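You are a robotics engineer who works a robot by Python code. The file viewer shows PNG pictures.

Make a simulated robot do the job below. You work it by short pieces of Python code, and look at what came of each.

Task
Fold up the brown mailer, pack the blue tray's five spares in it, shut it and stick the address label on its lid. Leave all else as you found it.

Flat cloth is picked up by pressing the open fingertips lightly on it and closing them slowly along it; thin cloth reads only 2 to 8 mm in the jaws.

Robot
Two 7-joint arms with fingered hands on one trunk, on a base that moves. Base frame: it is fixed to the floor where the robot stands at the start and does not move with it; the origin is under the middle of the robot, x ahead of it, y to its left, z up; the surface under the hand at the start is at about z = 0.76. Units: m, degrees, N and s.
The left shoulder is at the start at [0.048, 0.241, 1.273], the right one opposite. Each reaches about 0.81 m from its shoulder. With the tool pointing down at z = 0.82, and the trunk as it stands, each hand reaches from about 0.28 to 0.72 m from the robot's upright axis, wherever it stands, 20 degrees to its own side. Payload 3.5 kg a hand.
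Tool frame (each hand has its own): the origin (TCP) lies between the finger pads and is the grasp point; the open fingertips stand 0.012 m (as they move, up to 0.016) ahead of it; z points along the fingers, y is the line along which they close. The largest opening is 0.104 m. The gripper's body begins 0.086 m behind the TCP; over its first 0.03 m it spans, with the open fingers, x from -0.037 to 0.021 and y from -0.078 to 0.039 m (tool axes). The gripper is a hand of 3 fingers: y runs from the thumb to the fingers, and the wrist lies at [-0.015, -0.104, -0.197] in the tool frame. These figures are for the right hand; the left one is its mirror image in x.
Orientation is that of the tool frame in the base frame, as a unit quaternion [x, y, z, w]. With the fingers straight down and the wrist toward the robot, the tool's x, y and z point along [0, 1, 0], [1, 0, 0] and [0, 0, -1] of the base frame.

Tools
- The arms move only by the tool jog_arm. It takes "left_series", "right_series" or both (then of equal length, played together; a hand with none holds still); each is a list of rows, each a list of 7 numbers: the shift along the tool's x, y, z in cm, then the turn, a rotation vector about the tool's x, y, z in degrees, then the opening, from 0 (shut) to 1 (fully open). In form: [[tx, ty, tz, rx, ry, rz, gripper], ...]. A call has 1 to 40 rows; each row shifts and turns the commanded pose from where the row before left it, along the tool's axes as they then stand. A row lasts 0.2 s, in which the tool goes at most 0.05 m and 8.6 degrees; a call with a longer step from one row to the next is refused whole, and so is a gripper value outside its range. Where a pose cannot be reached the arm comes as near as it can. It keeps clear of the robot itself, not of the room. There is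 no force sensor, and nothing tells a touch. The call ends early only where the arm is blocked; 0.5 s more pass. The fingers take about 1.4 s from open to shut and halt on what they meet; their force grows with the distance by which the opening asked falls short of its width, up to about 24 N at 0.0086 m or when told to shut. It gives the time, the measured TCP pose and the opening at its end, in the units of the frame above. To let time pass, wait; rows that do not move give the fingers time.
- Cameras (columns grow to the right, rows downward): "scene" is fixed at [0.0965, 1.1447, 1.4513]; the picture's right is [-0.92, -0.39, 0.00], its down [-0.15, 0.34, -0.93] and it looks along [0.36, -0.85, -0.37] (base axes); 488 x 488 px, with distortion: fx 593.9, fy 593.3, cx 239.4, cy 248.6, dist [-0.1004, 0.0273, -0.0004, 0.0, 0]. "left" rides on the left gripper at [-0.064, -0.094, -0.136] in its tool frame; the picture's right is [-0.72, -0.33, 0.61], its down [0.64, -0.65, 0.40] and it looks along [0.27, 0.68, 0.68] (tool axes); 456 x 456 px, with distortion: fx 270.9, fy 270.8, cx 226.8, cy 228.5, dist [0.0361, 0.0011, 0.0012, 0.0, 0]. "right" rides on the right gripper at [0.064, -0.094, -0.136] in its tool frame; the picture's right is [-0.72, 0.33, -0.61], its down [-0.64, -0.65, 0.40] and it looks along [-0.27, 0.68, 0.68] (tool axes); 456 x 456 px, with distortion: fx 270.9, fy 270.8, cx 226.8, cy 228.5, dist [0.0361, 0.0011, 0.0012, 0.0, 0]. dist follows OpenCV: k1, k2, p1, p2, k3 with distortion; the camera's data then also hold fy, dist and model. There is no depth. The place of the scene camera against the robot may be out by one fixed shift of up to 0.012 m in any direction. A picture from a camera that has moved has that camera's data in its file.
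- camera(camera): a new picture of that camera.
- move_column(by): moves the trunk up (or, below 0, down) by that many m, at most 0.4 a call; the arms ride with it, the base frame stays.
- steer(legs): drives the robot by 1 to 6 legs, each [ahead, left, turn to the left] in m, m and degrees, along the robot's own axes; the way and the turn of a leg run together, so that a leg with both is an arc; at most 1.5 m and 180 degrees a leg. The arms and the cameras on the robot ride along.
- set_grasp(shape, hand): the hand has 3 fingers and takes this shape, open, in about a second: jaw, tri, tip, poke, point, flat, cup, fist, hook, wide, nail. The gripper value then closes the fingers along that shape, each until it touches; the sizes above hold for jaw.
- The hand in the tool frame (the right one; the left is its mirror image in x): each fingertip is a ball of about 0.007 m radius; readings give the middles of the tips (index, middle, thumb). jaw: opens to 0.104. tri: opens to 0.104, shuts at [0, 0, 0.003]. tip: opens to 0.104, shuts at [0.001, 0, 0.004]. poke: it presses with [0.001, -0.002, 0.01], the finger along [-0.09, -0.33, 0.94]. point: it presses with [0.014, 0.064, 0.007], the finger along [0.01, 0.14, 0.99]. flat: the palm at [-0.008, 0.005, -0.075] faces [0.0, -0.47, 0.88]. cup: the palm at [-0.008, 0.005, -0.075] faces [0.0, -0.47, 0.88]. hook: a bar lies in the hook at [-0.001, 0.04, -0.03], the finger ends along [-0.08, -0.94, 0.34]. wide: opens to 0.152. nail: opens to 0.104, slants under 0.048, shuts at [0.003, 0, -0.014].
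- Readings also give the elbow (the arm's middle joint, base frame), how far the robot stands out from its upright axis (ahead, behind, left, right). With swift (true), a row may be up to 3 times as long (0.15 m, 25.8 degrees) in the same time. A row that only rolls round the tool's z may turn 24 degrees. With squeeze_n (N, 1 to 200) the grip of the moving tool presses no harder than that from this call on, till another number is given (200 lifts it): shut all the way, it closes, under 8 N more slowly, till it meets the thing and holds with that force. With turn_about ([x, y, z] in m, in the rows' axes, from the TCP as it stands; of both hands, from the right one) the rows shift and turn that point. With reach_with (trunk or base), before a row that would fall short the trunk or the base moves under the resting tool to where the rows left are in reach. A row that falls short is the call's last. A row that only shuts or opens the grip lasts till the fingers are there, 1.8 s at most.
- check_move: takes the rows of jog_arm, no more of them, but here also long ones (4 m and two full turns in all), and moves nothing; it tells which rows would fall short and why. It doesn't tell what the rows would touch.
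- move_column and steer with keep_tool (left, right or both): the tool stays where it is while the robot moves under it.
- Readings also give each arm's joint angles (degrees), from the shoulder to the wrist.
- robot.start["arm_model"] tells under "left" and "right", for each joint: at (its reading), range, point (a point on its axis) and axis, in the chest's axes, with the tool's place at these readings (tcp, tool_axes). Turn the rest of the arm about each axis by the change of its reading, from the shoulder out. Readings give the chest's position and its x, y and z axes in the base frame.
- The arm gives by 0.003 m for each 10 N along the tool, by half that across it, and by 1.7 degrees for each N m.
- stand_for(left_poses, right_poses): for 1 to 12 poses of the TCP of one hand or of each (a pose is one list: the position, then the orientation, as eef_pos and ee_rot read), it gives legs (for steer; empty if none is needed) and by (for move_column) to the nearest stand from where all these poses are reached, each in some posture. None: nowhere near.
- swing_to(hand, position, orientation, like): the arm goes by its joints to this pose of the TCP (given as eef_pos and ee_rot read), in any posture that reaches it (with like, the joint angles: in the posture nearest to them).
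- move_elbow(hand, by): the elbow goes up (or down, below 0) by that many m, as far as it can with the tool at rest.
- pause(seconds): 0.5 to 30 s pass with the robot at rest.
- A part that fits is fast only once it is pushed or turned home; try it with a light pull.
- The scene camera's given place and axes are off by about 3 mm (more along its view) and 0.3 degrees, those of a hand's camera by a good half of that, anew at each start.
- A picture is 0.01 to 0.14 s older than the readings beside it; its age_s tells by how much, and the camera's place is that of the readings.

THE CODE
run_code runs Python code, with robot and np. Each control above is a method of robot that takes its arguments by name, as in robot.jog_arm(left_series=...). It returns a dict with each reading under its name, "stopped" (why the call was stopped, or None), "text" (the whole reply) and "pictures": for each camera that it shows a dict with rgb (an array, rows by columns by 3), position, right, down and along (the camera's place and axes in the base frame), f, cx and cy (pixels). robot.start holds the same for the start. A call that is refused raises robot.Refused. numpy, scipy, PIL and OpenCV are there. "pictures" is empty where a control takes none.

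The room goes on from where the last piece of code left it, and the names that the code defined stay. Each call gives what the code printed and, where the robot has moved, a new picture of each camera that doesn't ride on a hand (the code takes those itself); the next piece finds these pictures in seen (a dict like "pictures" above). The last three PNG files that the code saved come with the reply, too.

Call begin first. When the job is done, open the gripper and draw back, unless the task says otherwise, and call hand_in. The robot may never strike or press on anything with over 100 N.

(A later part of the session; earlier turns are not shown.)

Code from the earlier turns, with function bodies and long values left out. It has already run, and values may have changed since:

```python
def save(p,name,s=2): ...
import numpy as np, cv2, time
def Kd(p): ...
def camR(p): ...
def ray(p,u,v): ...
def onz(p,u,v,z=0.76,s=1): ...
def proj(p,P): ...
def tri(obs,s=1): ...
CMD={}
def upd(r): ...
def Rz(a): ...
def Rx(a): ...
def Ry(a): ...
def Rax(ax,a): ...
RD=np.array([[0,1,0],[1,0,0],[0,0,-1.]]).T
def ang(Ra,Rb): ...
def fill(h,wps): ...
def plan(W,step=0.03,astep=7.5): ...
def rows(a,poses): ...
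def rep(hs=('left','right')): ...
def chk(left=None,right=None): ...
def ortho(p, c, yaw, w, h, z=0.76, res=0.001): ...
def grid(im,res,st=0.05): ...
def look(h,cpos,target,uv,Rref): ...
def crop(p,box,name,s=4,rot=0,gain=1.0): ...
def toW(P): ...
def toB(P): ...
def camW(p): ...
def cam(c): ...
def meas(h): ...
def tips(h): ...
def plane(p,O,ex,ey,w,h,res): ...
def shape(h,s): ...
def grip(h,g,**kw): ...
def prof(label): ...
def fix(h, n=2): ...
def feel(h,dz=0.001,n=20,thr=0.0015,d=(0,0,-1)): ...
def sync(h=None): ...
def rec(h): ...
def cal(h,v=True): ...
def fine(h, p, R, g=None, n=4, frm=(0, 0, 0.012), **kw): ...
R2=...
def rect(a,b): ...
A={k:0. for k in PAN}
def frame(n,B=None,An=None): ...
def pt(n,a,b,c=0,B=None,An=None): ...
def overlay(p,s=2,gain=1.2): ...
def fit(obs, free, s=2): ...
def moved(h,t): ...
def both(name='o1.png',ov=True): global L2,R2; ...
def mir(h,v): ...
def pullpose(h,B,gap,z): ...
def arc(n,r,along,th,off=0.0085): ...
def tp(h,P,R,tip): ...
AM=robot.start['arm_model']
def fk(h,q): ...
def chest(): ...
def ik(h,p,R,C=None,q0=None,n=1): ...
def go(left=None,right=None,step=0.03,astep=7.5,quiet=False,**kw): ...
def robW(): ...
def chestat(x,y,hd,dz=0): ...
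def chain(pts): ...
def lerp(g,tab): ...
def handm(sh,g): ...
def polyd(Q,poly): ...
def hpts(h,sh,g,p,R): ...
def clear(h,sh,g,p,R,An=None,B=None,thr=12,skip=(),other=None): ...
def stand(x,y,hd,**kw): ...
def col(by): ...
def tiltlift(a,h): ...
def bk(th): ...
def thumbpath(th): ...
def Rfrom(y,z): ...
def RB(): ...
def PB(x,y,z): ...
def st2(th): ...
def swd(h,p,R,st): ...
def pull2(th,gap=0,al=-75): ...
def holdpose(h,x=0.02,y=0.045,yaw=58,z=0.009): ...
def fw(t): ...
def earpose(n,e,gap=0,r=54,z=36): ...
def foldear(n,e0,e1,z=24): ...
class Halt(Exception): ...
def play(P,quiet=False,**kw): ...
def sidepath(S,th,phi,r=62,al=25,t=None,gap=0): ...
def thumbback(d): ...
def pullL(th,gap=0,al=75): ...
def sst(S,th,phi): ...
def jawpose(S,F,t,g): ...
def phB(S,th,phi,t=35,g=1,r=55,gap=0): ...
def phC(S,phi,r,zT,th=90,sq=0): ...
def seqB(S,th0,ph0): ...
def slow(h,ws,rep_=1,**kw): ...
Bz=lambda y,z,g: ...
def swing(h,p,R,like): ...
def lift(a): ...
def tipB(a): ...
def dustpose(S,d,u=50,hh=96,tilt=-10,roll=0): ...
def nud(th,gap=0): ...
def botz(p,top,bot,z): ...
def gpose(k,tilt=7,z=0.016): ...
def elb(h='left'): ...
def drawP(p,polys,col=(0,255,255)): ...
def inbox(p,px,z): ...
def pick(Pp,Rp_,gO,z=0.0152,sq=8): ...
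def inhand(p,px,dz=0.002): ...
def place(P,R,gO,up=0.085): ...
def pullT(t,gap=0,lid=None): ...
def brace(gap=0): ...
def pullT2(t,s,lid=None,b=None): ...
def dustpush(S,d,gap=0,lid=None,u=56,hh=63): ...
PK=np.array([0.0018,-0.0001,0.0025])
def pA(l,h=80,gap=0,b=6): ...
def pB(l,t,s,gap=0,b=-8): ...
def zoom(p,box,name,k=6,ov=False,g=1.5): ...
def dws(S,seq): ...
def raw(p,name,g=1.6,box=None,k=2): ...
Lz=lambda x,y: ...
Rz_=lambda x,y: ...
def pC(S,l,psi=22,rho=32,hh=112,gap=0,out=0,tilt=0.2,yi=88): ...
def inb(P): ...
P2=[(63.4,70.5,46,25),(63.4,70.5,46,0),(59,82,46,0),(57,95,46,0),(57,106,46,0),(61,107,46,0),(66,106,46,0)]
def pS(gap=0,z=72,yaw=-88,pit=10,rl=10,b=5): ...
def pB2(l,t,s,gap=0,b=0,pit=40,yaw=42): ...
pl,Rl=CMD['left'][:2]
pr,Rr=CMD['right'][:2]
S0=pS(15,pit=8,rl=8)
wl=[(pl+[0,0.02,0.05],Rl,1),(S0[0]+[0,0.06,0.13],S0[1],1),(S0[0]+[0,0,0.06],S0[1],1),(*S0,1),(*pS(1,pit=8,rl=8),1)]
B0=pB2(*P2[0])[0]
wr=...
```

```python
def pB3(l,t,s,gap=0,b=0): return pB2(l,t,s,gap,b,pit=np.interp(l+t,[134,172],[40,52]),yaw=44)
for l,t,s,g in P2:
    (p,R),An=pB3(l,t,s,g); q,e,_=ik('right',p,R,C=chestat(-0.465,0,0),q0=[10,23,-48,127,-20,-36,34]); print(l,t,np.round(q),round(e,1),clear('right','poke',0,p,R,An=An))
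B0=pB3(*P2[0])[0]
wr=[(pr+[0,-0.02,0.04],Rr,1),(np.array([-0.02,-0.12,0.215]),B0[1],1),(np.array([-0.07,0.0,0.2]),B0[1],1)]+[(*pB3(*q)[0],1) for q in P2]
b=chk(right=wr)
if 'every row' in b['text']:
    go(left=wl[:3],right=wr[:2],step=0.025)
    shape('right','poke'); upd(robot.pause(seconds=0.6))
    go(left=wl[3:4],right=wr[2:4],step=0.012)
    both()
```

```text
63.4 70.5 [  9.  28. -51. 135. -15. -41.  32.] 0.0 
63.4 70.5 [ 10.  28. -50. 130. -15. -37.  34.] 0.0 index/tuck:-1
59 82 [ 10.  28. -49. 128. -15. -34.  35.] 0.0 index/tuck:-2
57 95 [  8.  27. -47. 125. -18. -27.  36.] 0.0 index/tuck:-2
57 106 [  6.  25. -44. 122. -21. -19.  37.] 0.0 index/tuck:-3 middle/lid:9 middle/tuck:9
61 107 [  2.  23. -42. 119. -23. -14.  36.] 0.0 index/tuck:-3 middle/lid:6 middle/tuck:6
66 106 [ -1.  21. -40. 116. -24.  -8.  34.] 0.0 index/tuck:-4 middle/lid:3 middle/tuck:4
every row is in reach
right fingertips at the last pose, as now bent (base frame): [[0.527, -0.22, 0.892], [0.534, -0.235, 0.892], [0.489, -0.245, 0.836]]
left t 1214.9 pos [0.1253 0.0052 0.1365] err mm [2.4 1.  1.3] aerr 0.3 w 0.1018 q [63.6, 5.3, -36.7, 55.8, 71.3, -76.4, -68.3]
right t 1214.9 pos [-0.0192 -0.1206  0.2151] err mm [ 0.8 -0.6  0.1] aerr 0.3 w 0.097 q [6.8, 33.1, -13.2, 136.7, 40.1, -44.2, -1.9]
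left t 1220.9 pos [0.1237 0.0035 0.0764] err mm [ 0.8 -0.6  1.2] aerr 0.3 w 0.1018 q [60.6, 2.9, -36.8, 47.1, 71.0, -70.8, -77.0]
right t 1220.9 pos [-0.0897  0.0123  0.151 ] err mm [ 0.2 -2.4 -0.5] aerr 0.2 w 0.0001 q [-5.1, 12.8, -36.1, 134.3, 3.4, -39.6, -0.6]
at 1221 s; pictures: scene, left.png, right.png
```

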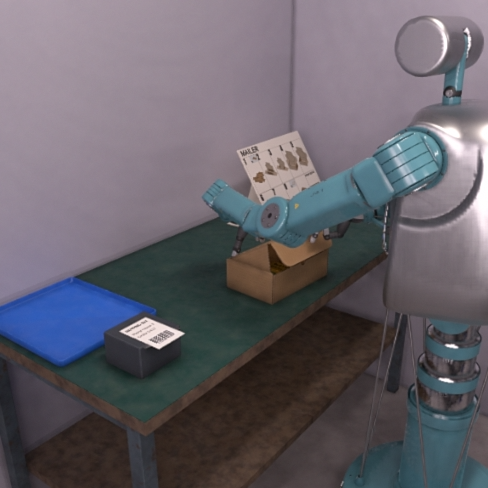

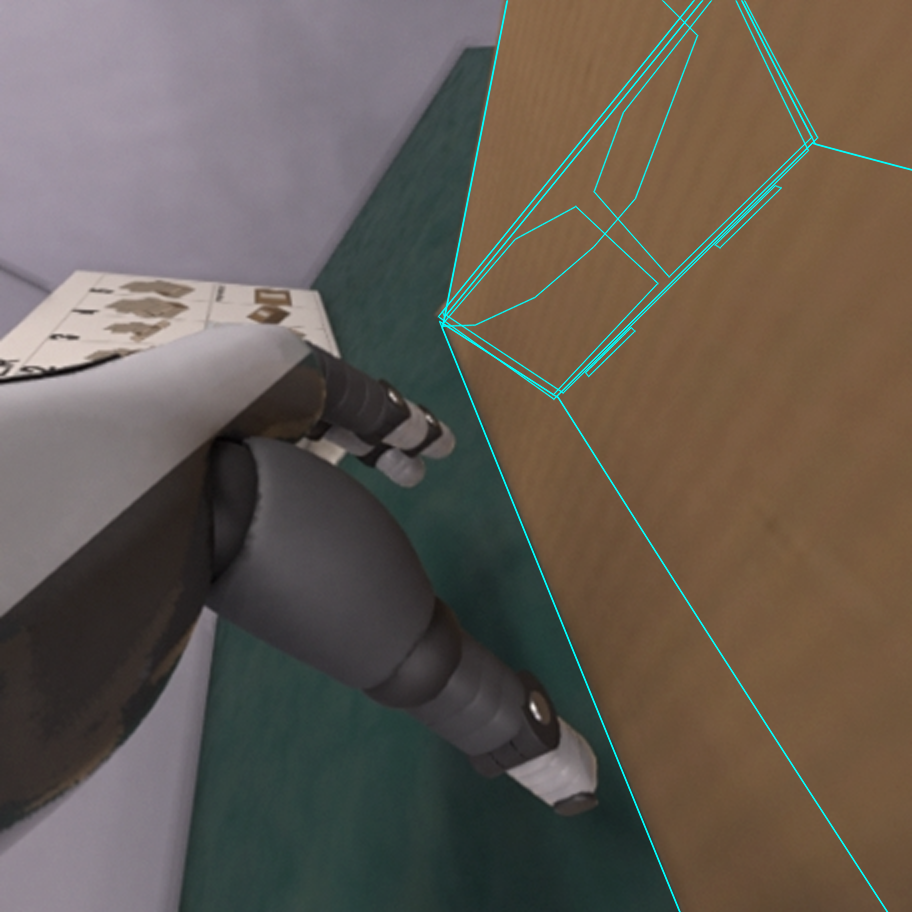

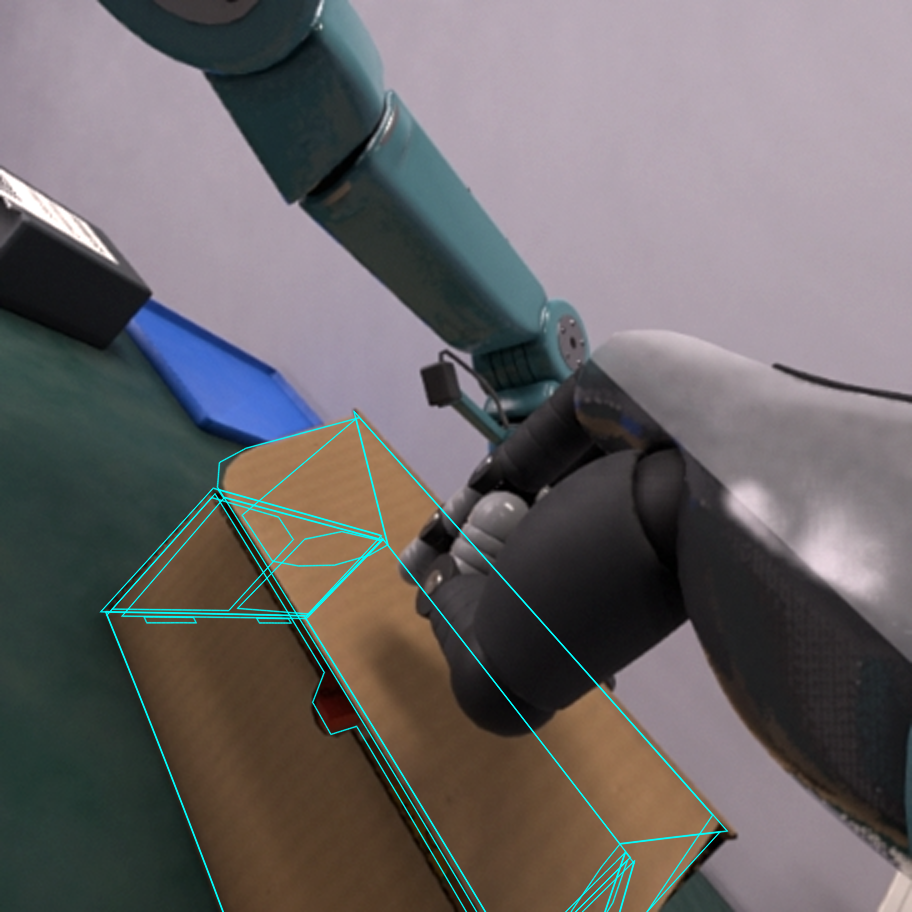

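```python
go(left=[(*pS(2,pit=8,rl=8),1)],right=[(*pB3(63.4,70.5,46,6)[0],1)],step=0.005)
go(right=[(*pB3(*q)[0],1) for q in P2[1:4]],step=0.004)
A.update(lid=57,tuck=95)
both(); rep()
```

```text
left t 1222.1 pos [0.1103 0.0065 0.0769] err mm [0.4 1.2 1.1] aerr 0.4 w 0.1018 q [57.5, 5.3, -37.1, 54.3, 70.3, -71.6, -73.6]
right t 1222.1 pos [-0.0766  0.0118  0.1361] err mm [ 0.7 -1.7 -1.1] aerr 0.3 w 0.0001 q [-3.4, 13.7, -35.4, 130.5, 5.2, -36.6, -0.4]
right t 1224.3 pos [-0.0543  0.0085  0.1355] err mm [ 1.2 -3.   0.4] aerr 0.1 w 0.0001 q [-1.6, 15.5, -34.6, 124.9, 8.0, -25.5, -0.4]
left t 1224.3 pos [0.1098 0.0067 0.0759] err mm [-0.1  1.4  0.1] aerr 0.2 w 0.1018 q [57.6, 5.2, -37.1, 54.1, 70.3, -71.6, -73.6]
right t 1224.3 pos [-0.0543  0.0085  0.1355] err mm [ 1.2 -3.   0.4] aerr 0.1 w 0.0001 q [-1.6, 15.5, -34.6, 124.9, 8.0, -25.5, -0.4]
at 1224 s; pictures: scene, left.png, right.png
```

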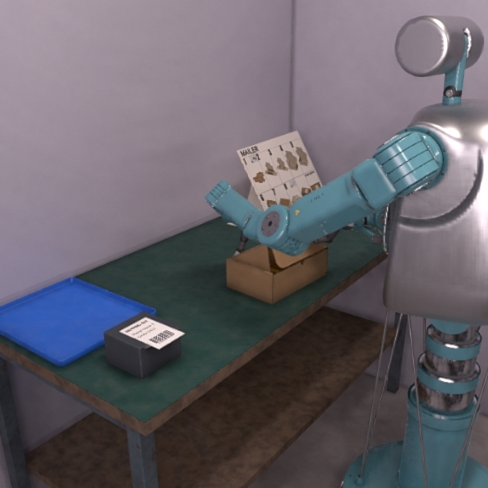

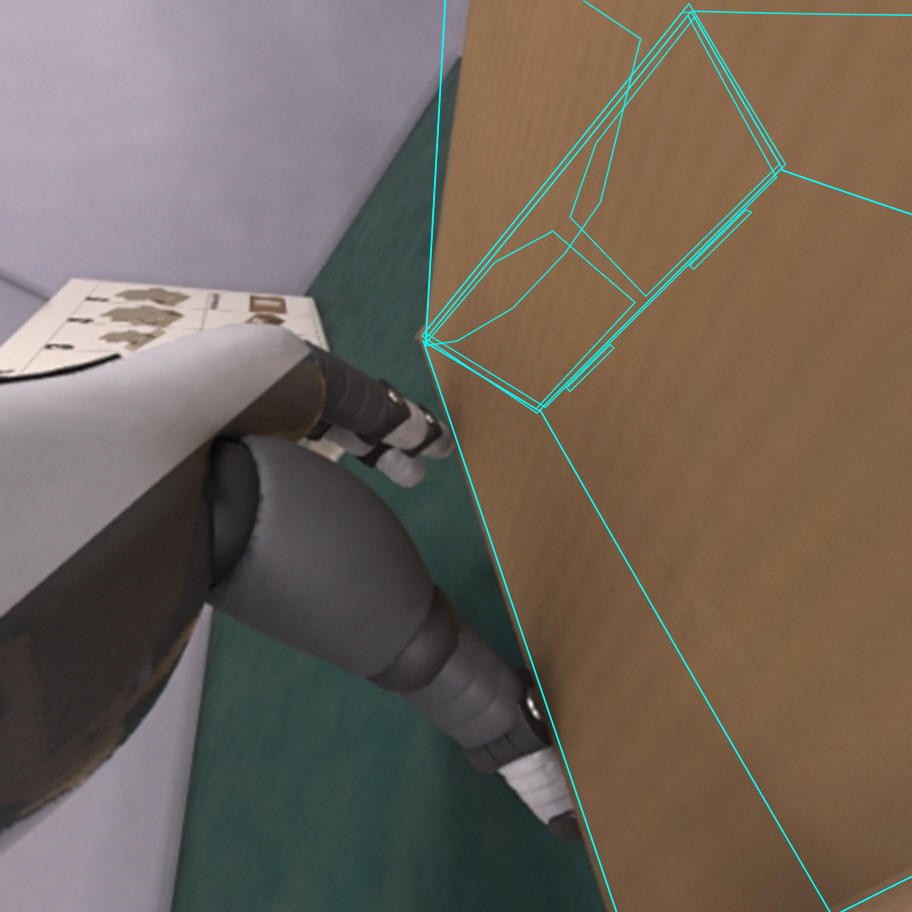

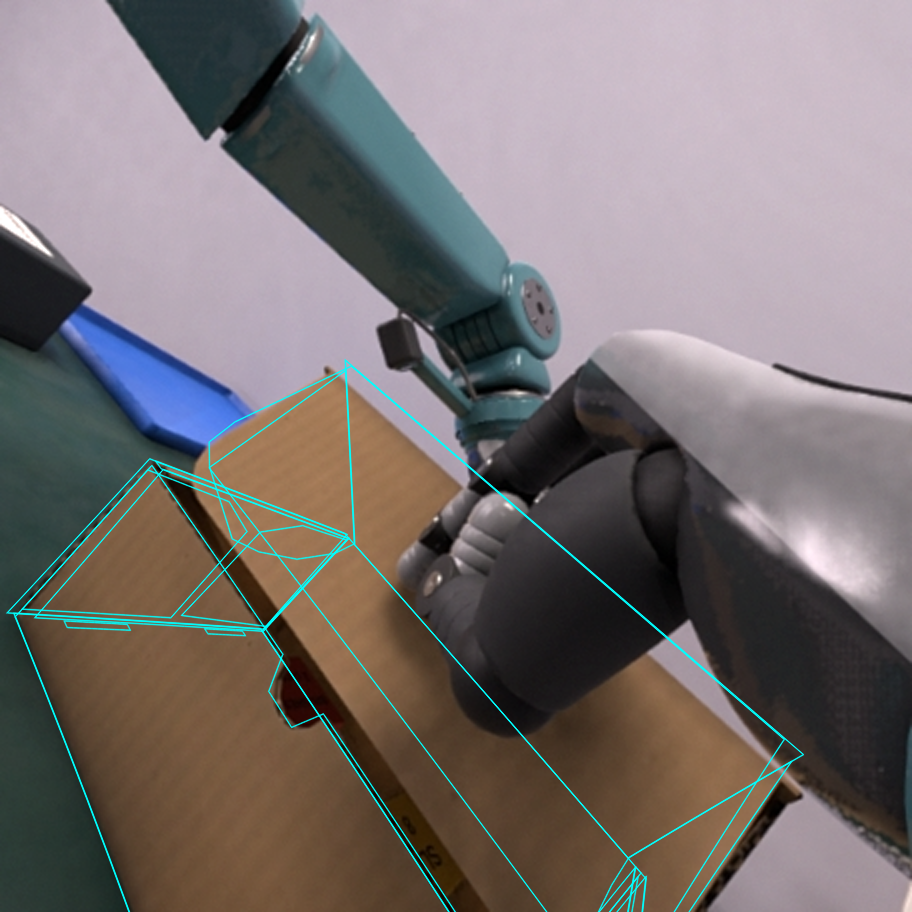

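```python
fit([(R2,327,368,'lid',148,110,0),(R2,801,797,'lid',148,-110,0),(R2,195,467,'tuck',77,88,0)],['lid','tuck'])
print(inb(pt('tuck',77,0,0)))
pr,Rr=meas('right')[:2]
o,Rt=frame('tuck'); print('finger in tuck frame',(pr+Rr@mir('right',PK)-o)@Rt*1000)
SC=cam('scene'); raw(SC,'a.png',box=(440,440,700,620),k=4); zoom(SC,(440,440,700,620),'b.png',k=8,ov=True)
```

```text
{'lid': 60.3999, 'tuck': 89.0445} res [  1.7  -1.9 -12.  -19.1 -11.8   5.3]
[-88.    0.   95.6]
finger in tuck frame [36.5068 -2.8764 -5.8171]
at 1224 s; pictures: a.png, b.png
```

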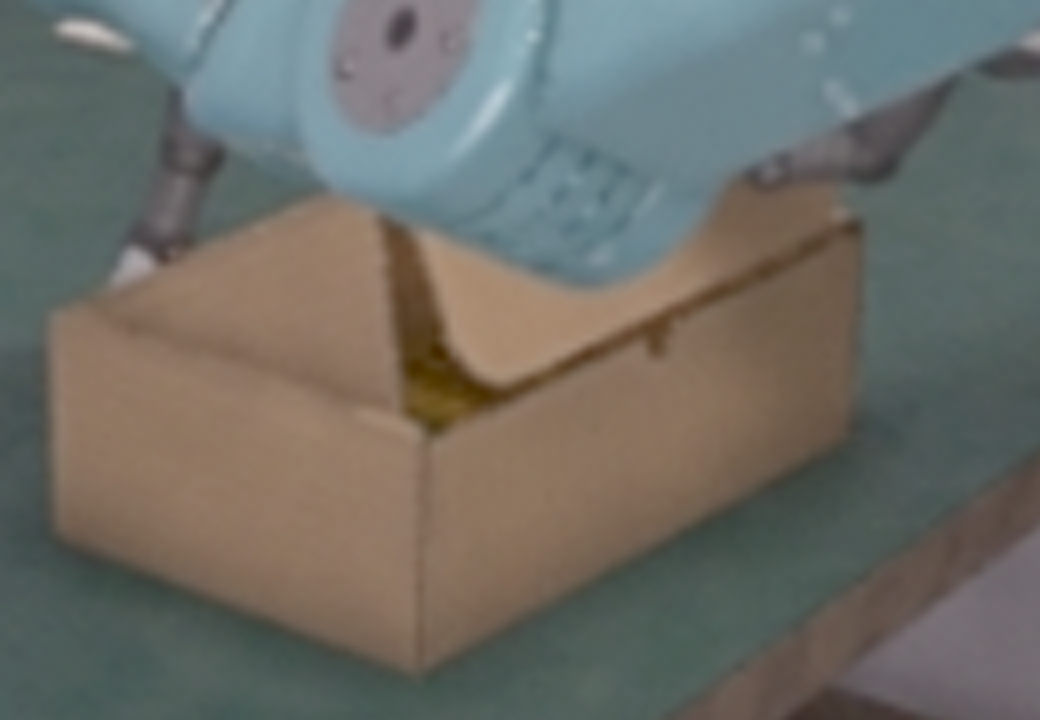

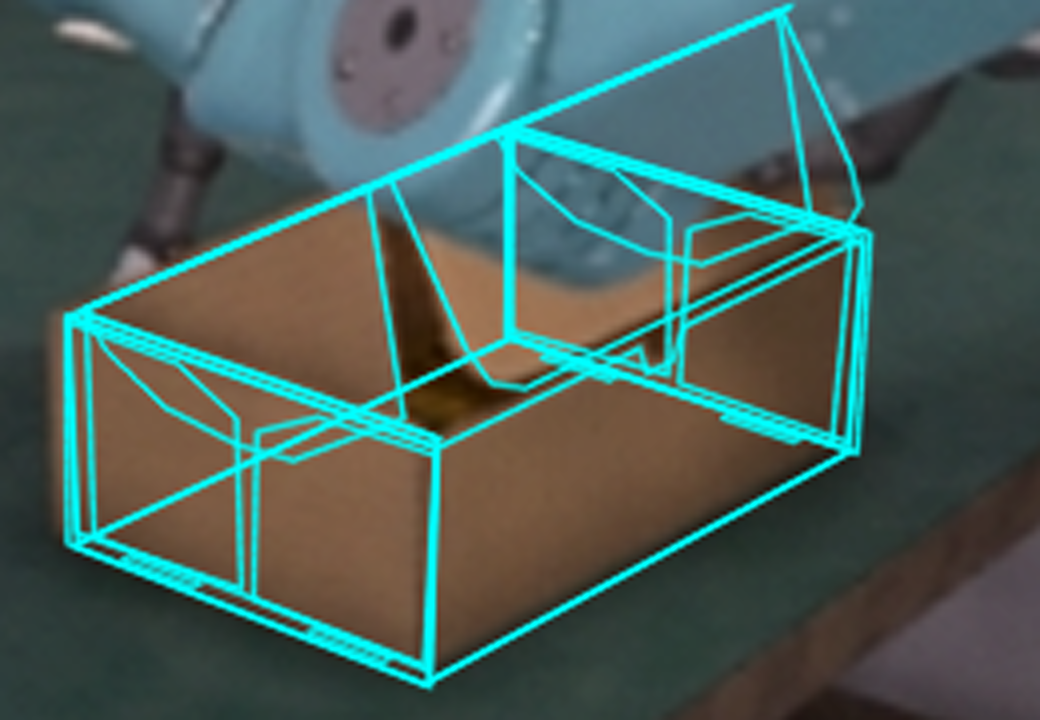

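```python
p0=CMD['right'][0]
W1=pB3(59.5,107,37.5)[0]; print(np.round((W1[0]-p0)*1000,1))
go(right=[(*W1,1)],step=0.003)
A.update(lid=60,tuck=106)
both(); rep()
SC=cam('scene'); raw(SC,'a.png',box=(440,440,700,620),k=4)
```

```text
[ 8.4 -0.8 -4. ]
right t 1225.6 pos [-0.0464  0.0085  0.1325] err mm [ 0.7 -2.2  1.3] aerr 0.2 w 0.0001 q [-1.2, 16.8, -34.8, 120.7, 9.0, -16.3, -0.5]
left t 1225.6 pos [0.1101 0.0072 0.0762] err mm [0.2 1.9 0.4] aerr 0.2 w 0.1022 q [57.7, 5.2, -37.1, 53.9, 70.4, -71.7, -73.8]
right t 1225.6 pos [-0.0464  0.0085  0.1325] err mm [ 0.7 -2.2  1.3] aerr 0.2 w 0.0001 q [-1.2, 16.8, -34.8, 120.7, 9.0, -16.3, -0.5]
at 1226 s; pictures: scene, left.png, right.png, a.png
```

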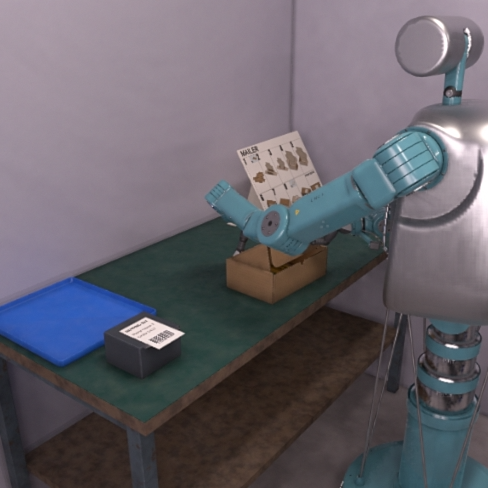

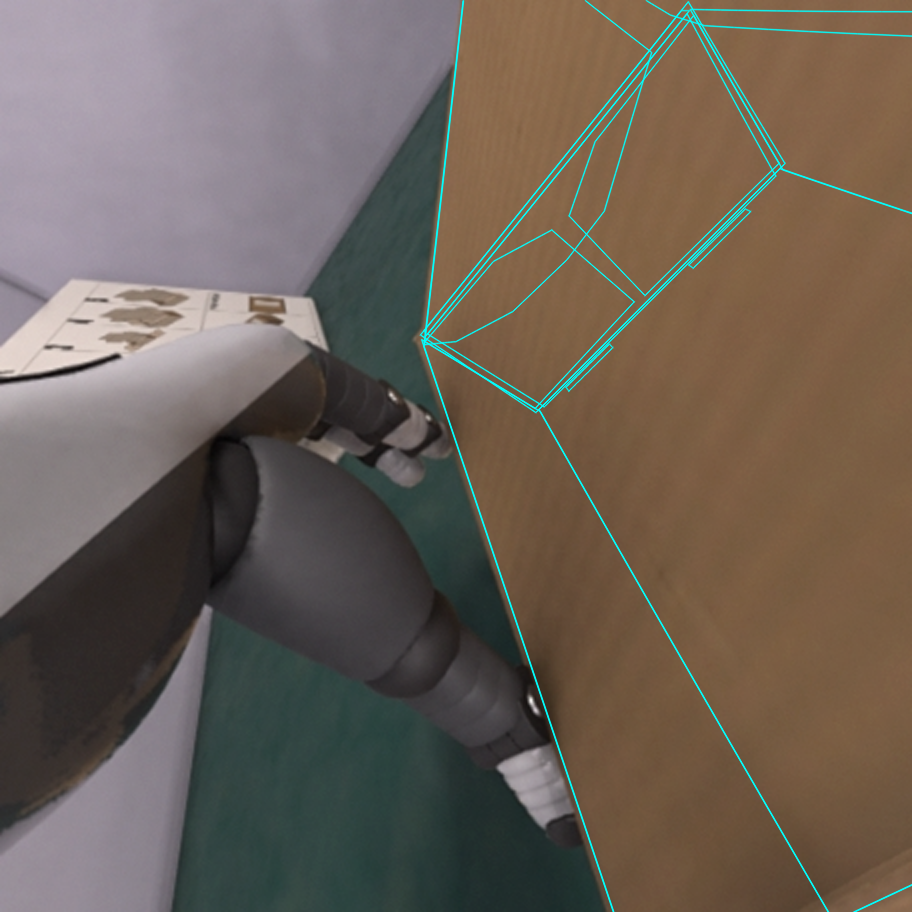

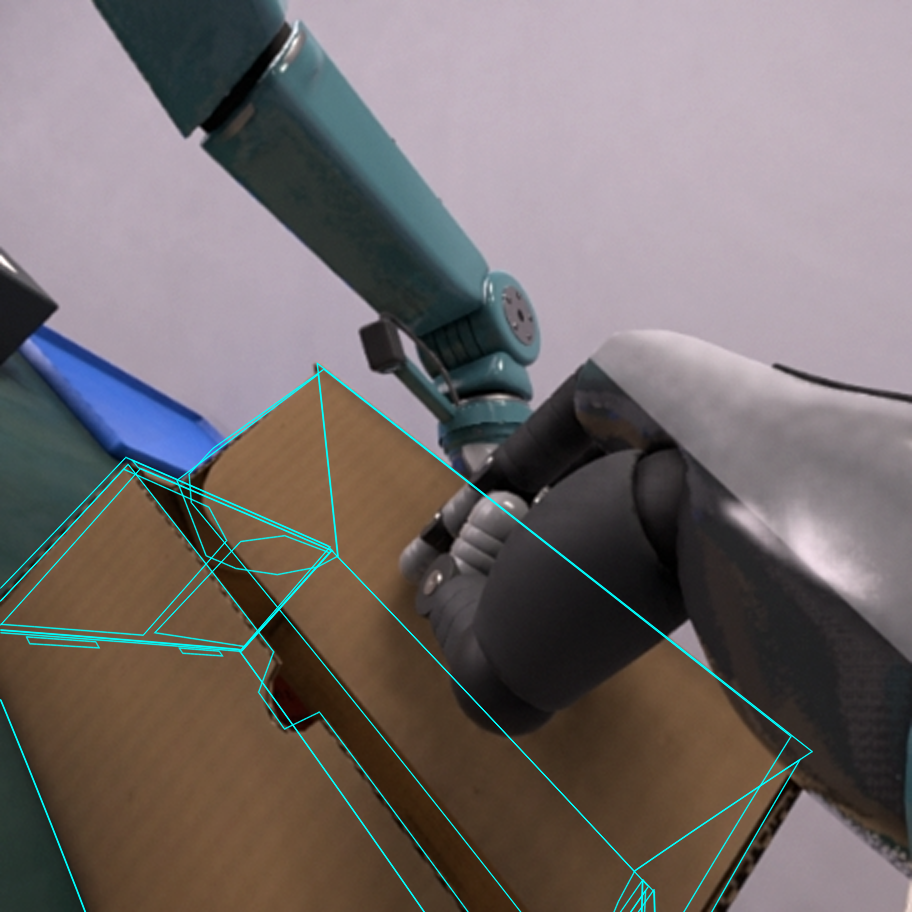

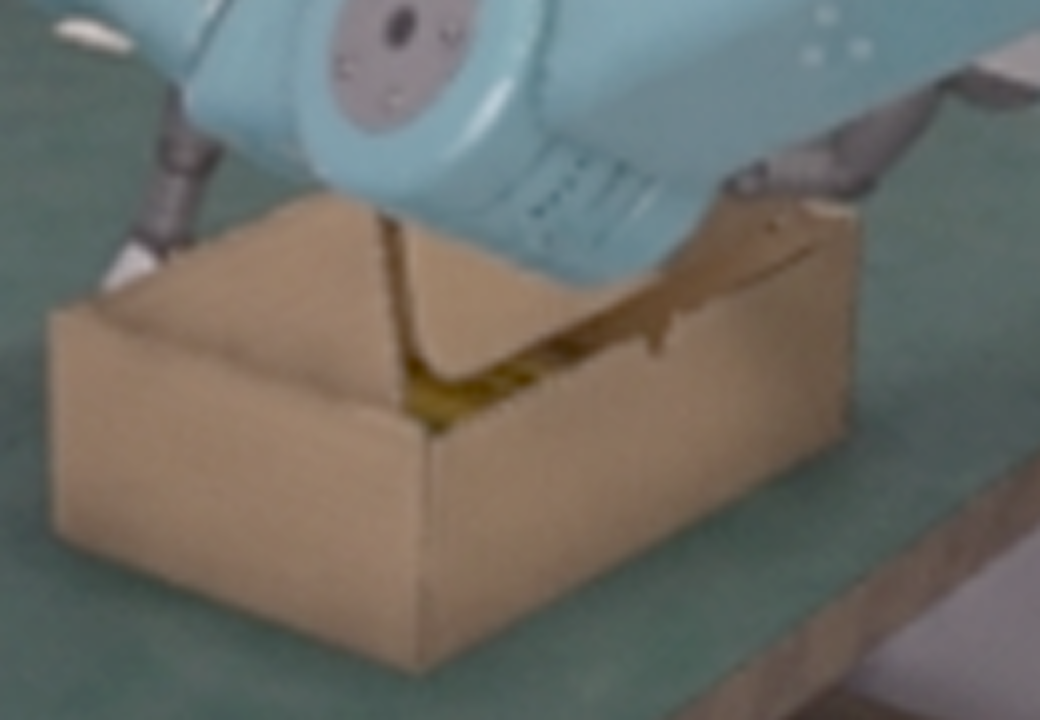

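```python
ws=[]
for q in [(64,105,38),(68,102.5,38),(71,100,38)]:
    (p,R),An=pB2(*q,pit=50,yaw=44); ws.append((p,R,1)); print(q,inb(pt('tuck',77,0,0,An=An)),clear('right','poke',0,p,R,An=An))
b=chk(right=ws)
if 'every row' in b['text']:
    go(right=ws,step=0.004)
A.update(lid=71,tuck=100)
both(); rep()
SC=cam('scene'); raw(SC,'a.png',box=(440,440,700,620),k=4)
```

```text
(64, 105, 38) [-68.6  -0.   77.2] index/tuck:-4 middle/lid:7 middle/tuck:7
(68, 102.5, 38) [-71.2   0.   67.6] index/tuck:-4 middle/lid:6 middle/tuck:6 index/lid:12
(71, 100, 38) [-73.6   0.   60.3] index/tuck:-4 middle/lid:5 middle/tuck:6 index/lid:12
every row is in reach
right fingertips at the last pose, as now bent (base frame): [[0.505, -0.232, 0.861], [0.472, -0.26, 0.89], [0.47, -0.244, 0.886]]
right t 1227.9 pos [-0.0564  0.0097  0.1044] err mm [ 1.5 -1.9  1.4] aerr 0.1 w 0.0001 q [-3.7, 16.9, -35.5, 116.9, 8.0, -10.8, -1.3]
left t 1227.9 pos [0.1102 0.0069 0.0761] err mm [0.3 1.6 0.3] aerr 0.2 w 0.1022 q [57.7, 5.2, -37.1, 53.9, 70.4, -71.8, -73.8]
right t 1227.9 pos [-0.0564  0.0097  0.1044] err mm [ 1.5 -1.9  1.4] aerr 0.1 w 0.0001 q [-3.7, 16.9, -35.5, 116.9, 8.0, -10.8, -1.3]
at 1228 s; pictures: scene, left.png, right.png, a.png
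```

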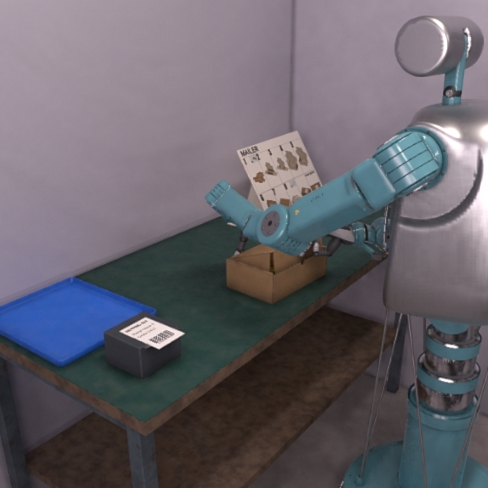

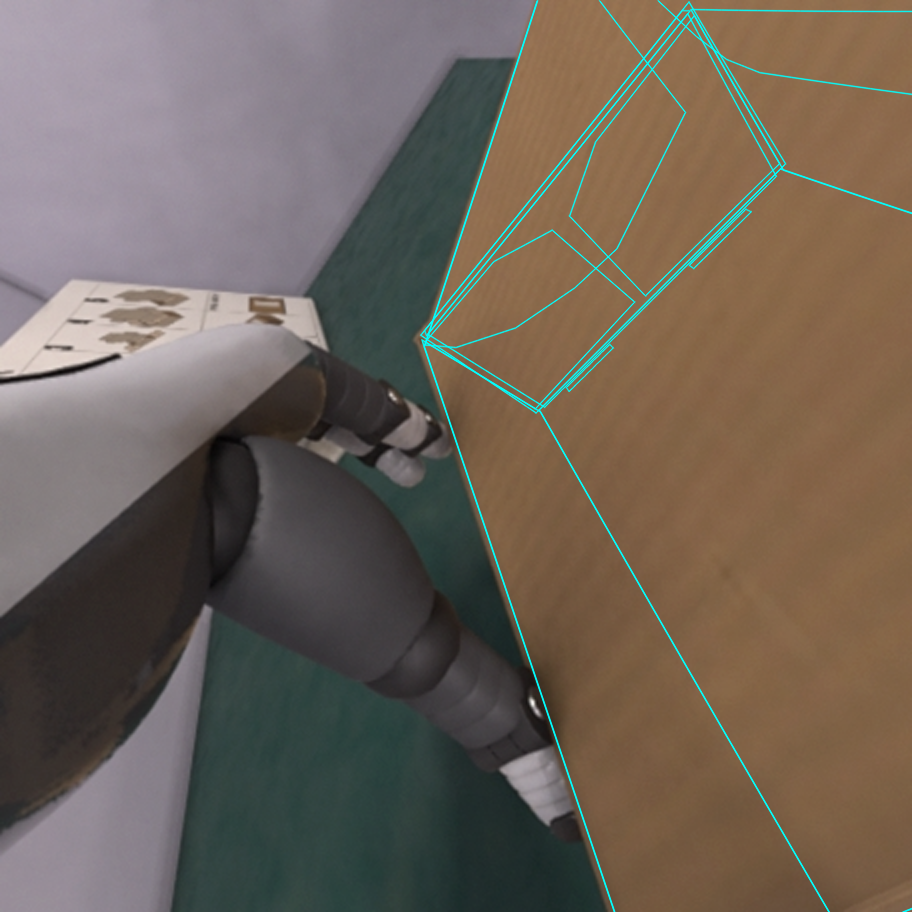

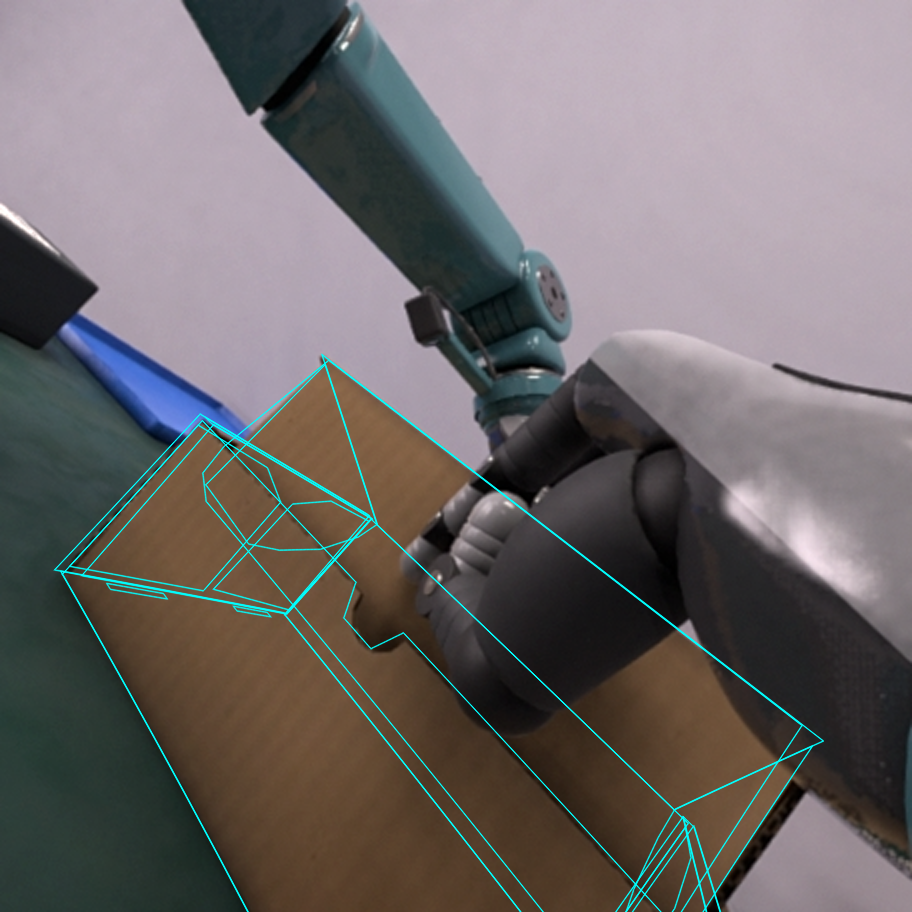

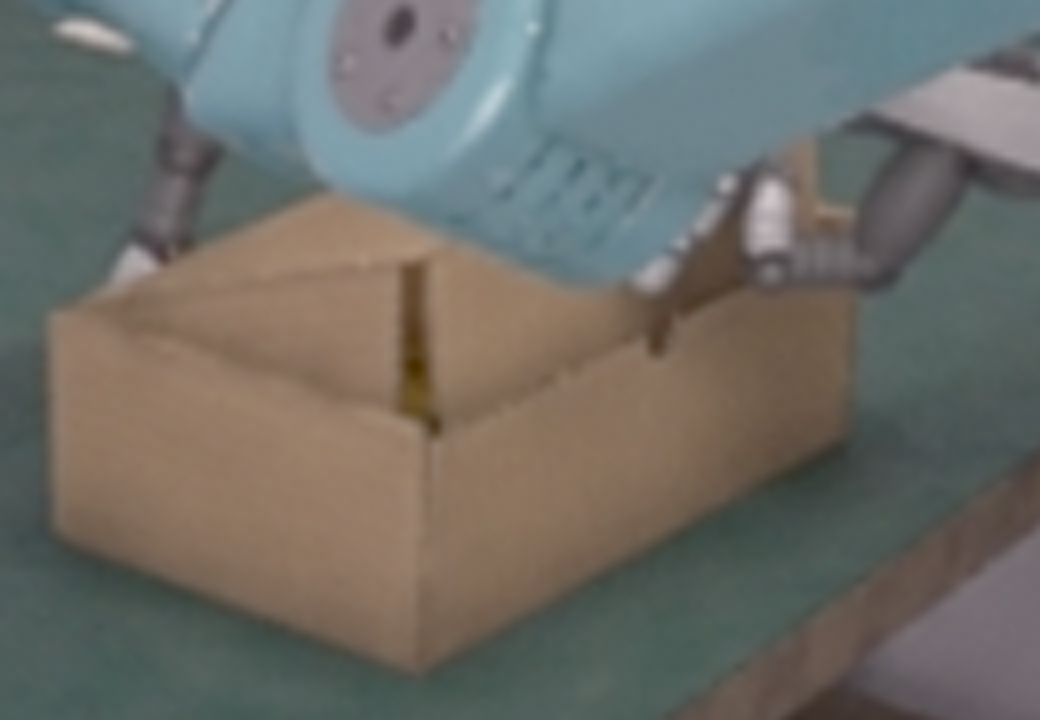

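```python
pr,Rr=CMD['right'][:2]; pl,Rl=CMD['left'][:2]
go(right=[(pr+[-0.015,0,0.002],Rr,1),(pr+[-0.025,0,0.04],Rr,1)],left=[(pl+[0.0,0,0],Rl,1),(pl+[0.012,0,0.005],Rl,1)],step=0.008)
RV=Rz(-35)@Rx(-25)@RD
wl=[(pl+[0.012,0,0.08],Rl,1),(pl+[-0.03,0.12,0.12],Rz(-60)@Rx(-10)@RD,1),(np.array([-0.04,0.24,0.17]),RV,1)]
a=chk(left=wl)
RP=RB()@Rz(35)@Ry(-15)@RD
def pD(l,h=132,b=0,gap=0): return tp('right',pt('lid',h,b,-(9+gap),An=dict(A,lid=l)),RP,PK)
wr=[(pr+[-0.015,0,0.07],Rr,1),(*pD(68,gap=15),1),(*pD(71),1),(*pD(92.4),1)]
b=chk(right=wr)
for l in (68,80,92): print(clear('right','poke',0,*pD(l),An=dict(A,lid=l,tuck=95)))
if 'every row' in a['text']: go(left=wl,step=0.025)
both()
```

```text
left t 1229.8 pos [0.1211 0.0057 0.0812] err mm [-0.8  0.4  0.4] aerr 0.4 w 0.101 q [60.4, 3.7, -36.6, 49.0, 70.9, -71.7, -75.9]
right t 1229.8 pos [-0.0817  0.0109  0.1414] err mm [ 1.3 -0.8 -1.6] aerr 0.3 w 0.0001 q [-8.0, 16.0, -34.9, 127.3, 5.8, -18.4, -2.1]
every row is in reach
left fingertips at the last pose, as now bent (base frame): [[0.607, -0.064, 0.93], [0.619, -0.055, 0.922], [0.534, 0.029, 0.929]]
every row is in reach
right fingertips at the last pose, as now bent (base frame): [[0.525, -0.24, 0.851], [0.511, -0.255, 0.898], [0.51, -0.24, 0.892]]
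index/lid:2 thumb/lid:10 thumb/tuck:10
index/lid:1
index/lid:0
left t 1233.5 pos [-0.0418  0.2386  0.1722] err mm [-1.8 -1.4  2.2] aerr 0.3 w 0.101 q [21.4, 46.1, -3.6, 113.9, 80.7, -82.0, 0.3]
at 1234 s; pictures: scene, left.png, right.png
```

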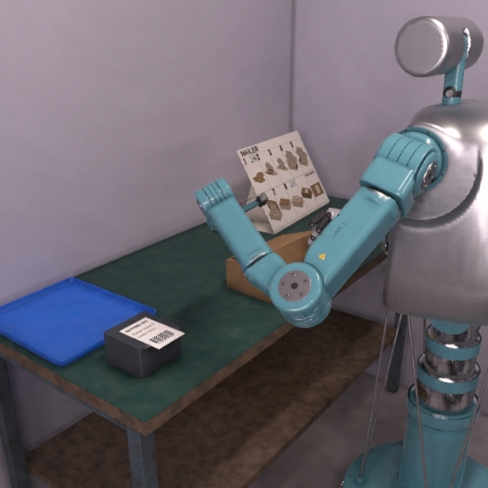

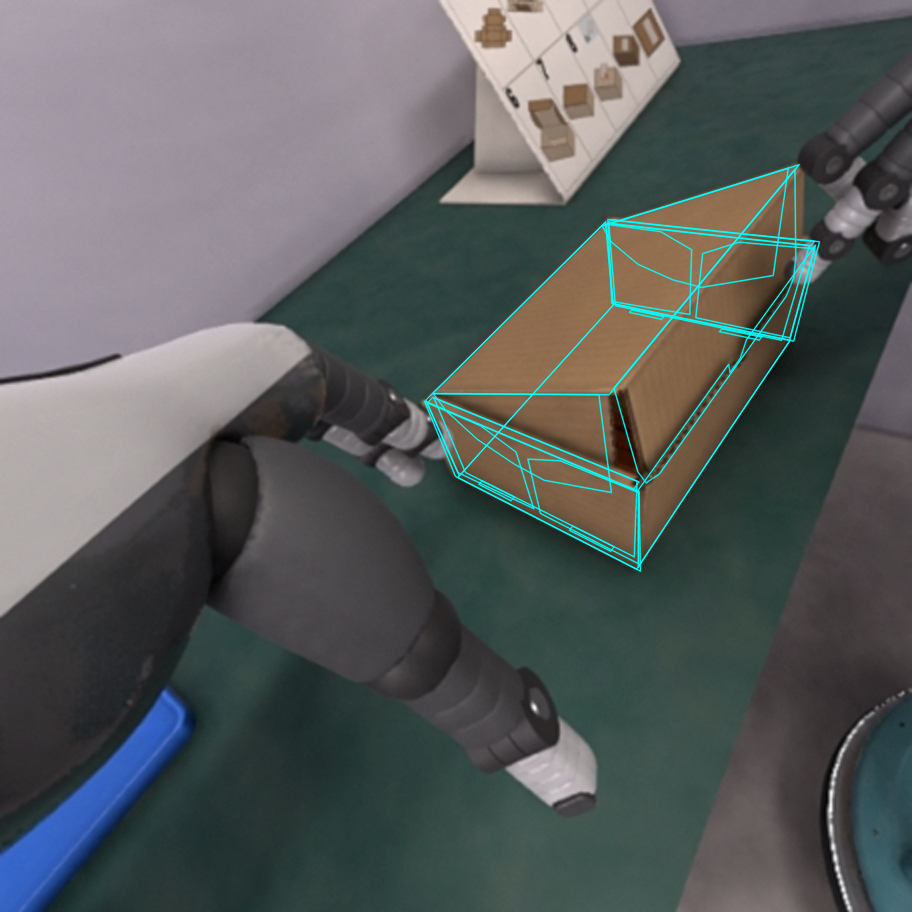

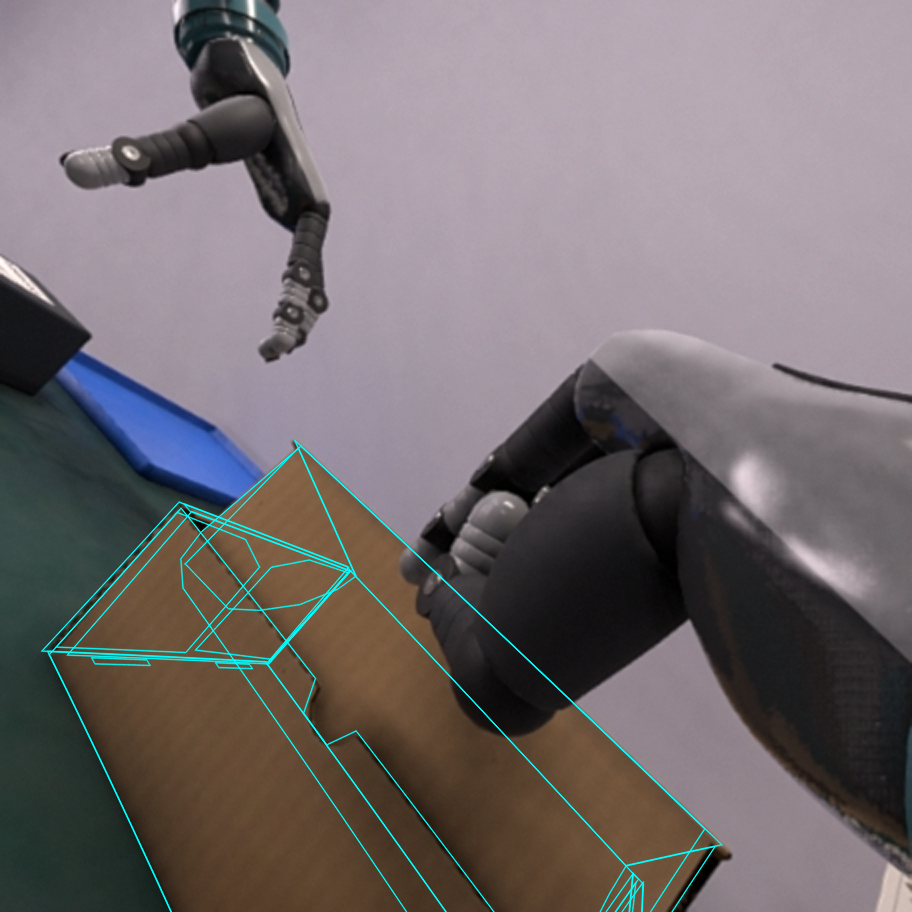

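```python
go(right=wr[:2],step=0.015)
for l in (76,82,87,90,92.4):
    go(right=[(*pD(l),1)],step=0.005)
A.update(lid=92.4,tuck=90)
both(); rep()
```

```text
right t 1235.6 pos [-0.0137  0.0088  0.1609] err mm [ 0.3  0.2 -0.9] aerr 0.2 w 0.0001 q [28.5, 6.8, -41.5, 123.0, 5.5, -83.2, 18.6]
right t 1237.5 pos [-0.0247  0.0092  0.1304] err mm [ 3.1 -0.6 -0.9] aerr 0.4 w 0.0001 q [28.9, 13.5, -48.7, 122.6, 4.4, -77.4, 27.0]
right t 1238.5 pos [-0.0307  0.0098  0.1181] err mm [ 1.2 -0.4 -0. ] aerr 0.4 w 0.0001 q [27.2, 14.2, -49.4, 122.0, 3.0, -75.2, 27.4]
right t 1239.4 pos [-0.0331  0.0087  0.1056] err mm [ 1.1 -1.7 -1.2] aerr 0.4 w 0.0001 q [25.8, 14.6, -49.9, 121.1, 1.8, -73.1, 27.6]
right t 1240.1 pos [-0.0336  0.0092  0.1   ] err mm [ 1.5 -1.2  0.1] aerr 0.4 w 0.0001 q [25.0, 14.8, -50.2, 120.3, 1.2, -71.6, 27.8]
right t 1240.9 pos [-0.034   0.0095  0.0934] err mm [ 1.7 -1.  -1. ] aerr 0.4 w 0.0001 q [24.4, 15.0, -50.4, 119.8, 0.7, -70.7, 27.9]
left t 1240.9 pos [-0.0418  0.2387  0.1722] err mm [-1.8 -1.3  2.2] aerr 0.3 w 0.101 q [21.6, 46.1, -3.8, 113.7, 80.7, -82.2, 0.3]
right t 1240.9 pos [-0.034   0.0095  0.0934] err mm [ 1.7 -1.  -1. ] aerr 0.4 w 0.0001 q [24.4, 15.0, -50.4, 119.8, 0.7, -70.7, 27.9]
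at 1241 s; pictures: scene, left.png, right.png
```

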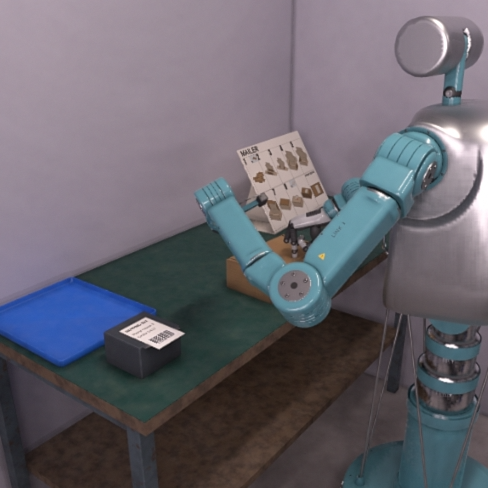

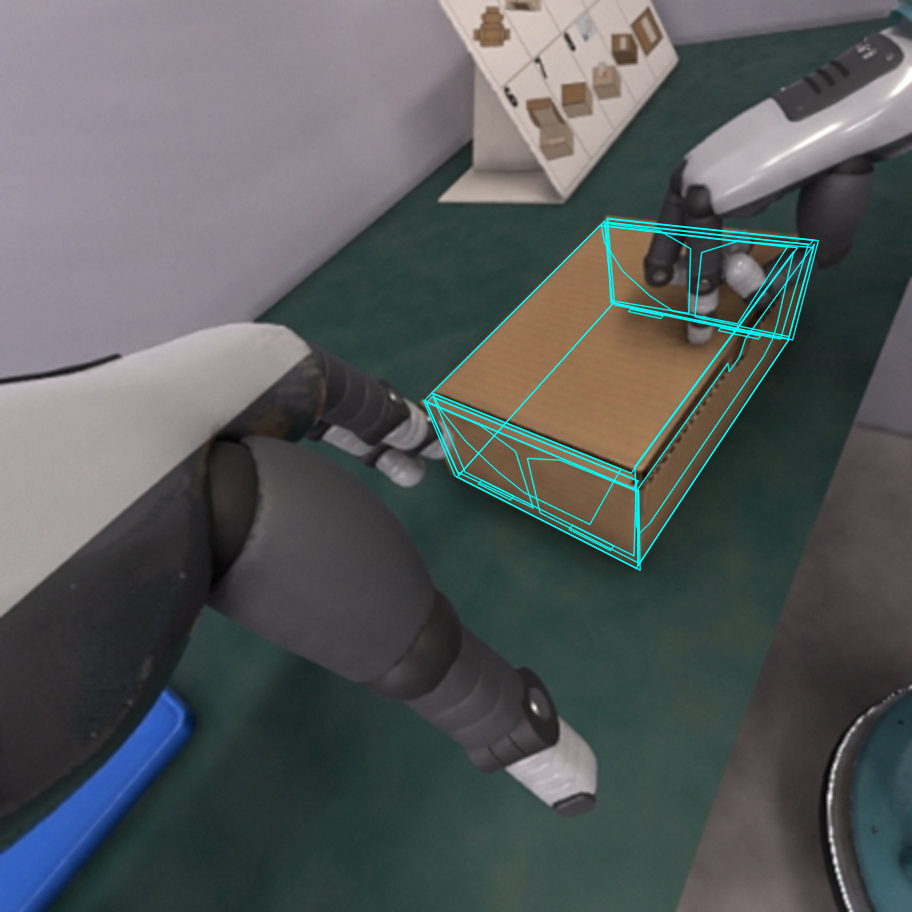

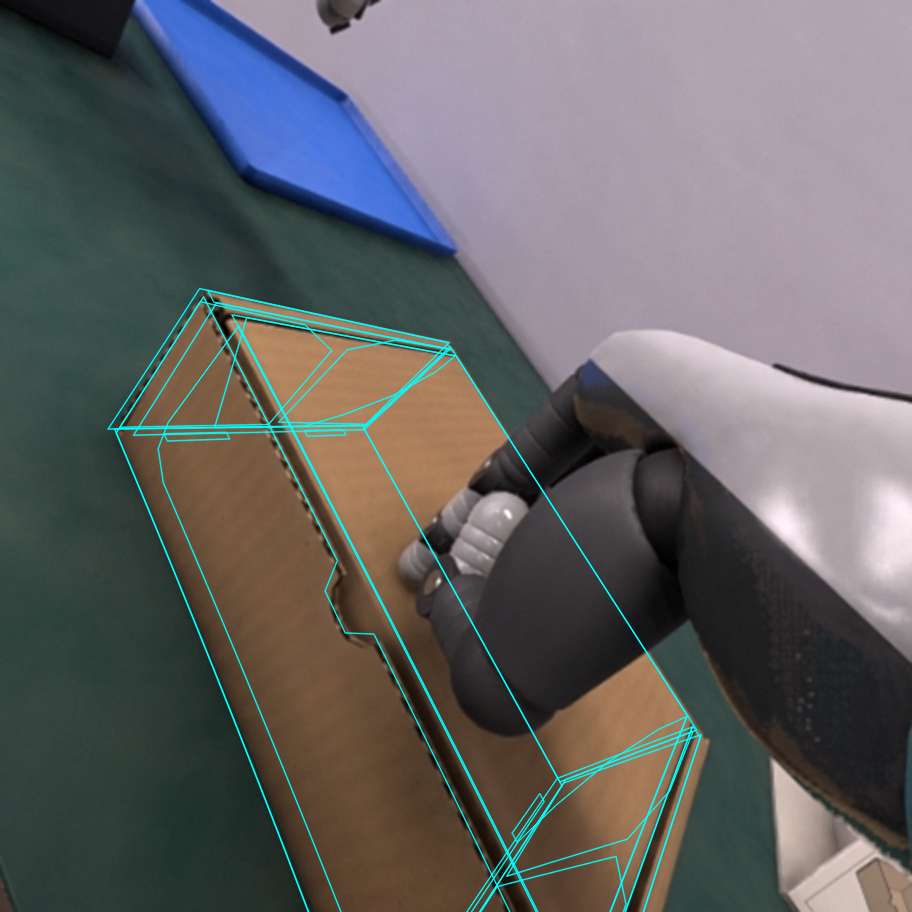

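```python
p0,R0=CMD['right'][:2]; p0=p0.copy()
for k in range(1,6):
    go(right=[(p0+[0,0,-0.0015*k],R0,1)],quiet=True); upd(robot.pause(seconds=0.5))
    e=(meas('right')[0]-CMD['right'][0])*1000; print(k,np.round(meas('right')[0],4),np.round(e,1))
    if e[2]>1.3: break
upd(robot.pause(seconds=3))
both(ov=False)
```

```text
1 [-0.0355  0.0095  0.0922] [ 0.1 -1.  -0.7]
2 [-0.0343  0.0092  0.0908] [ 1.3 -1.3 -0.6]
3 [-0.0345  0.0104  0.0901] [ 1.1 -0.1  0.2]
4 [-0.036   0.0089  0.089 ] [-0.4 -1.7  0.6]
5 [-0.0357  0.009   0.0889] [-0.1 -1.5  2. ]
at 1249 s; pictures: scene, left.png, right.png
```

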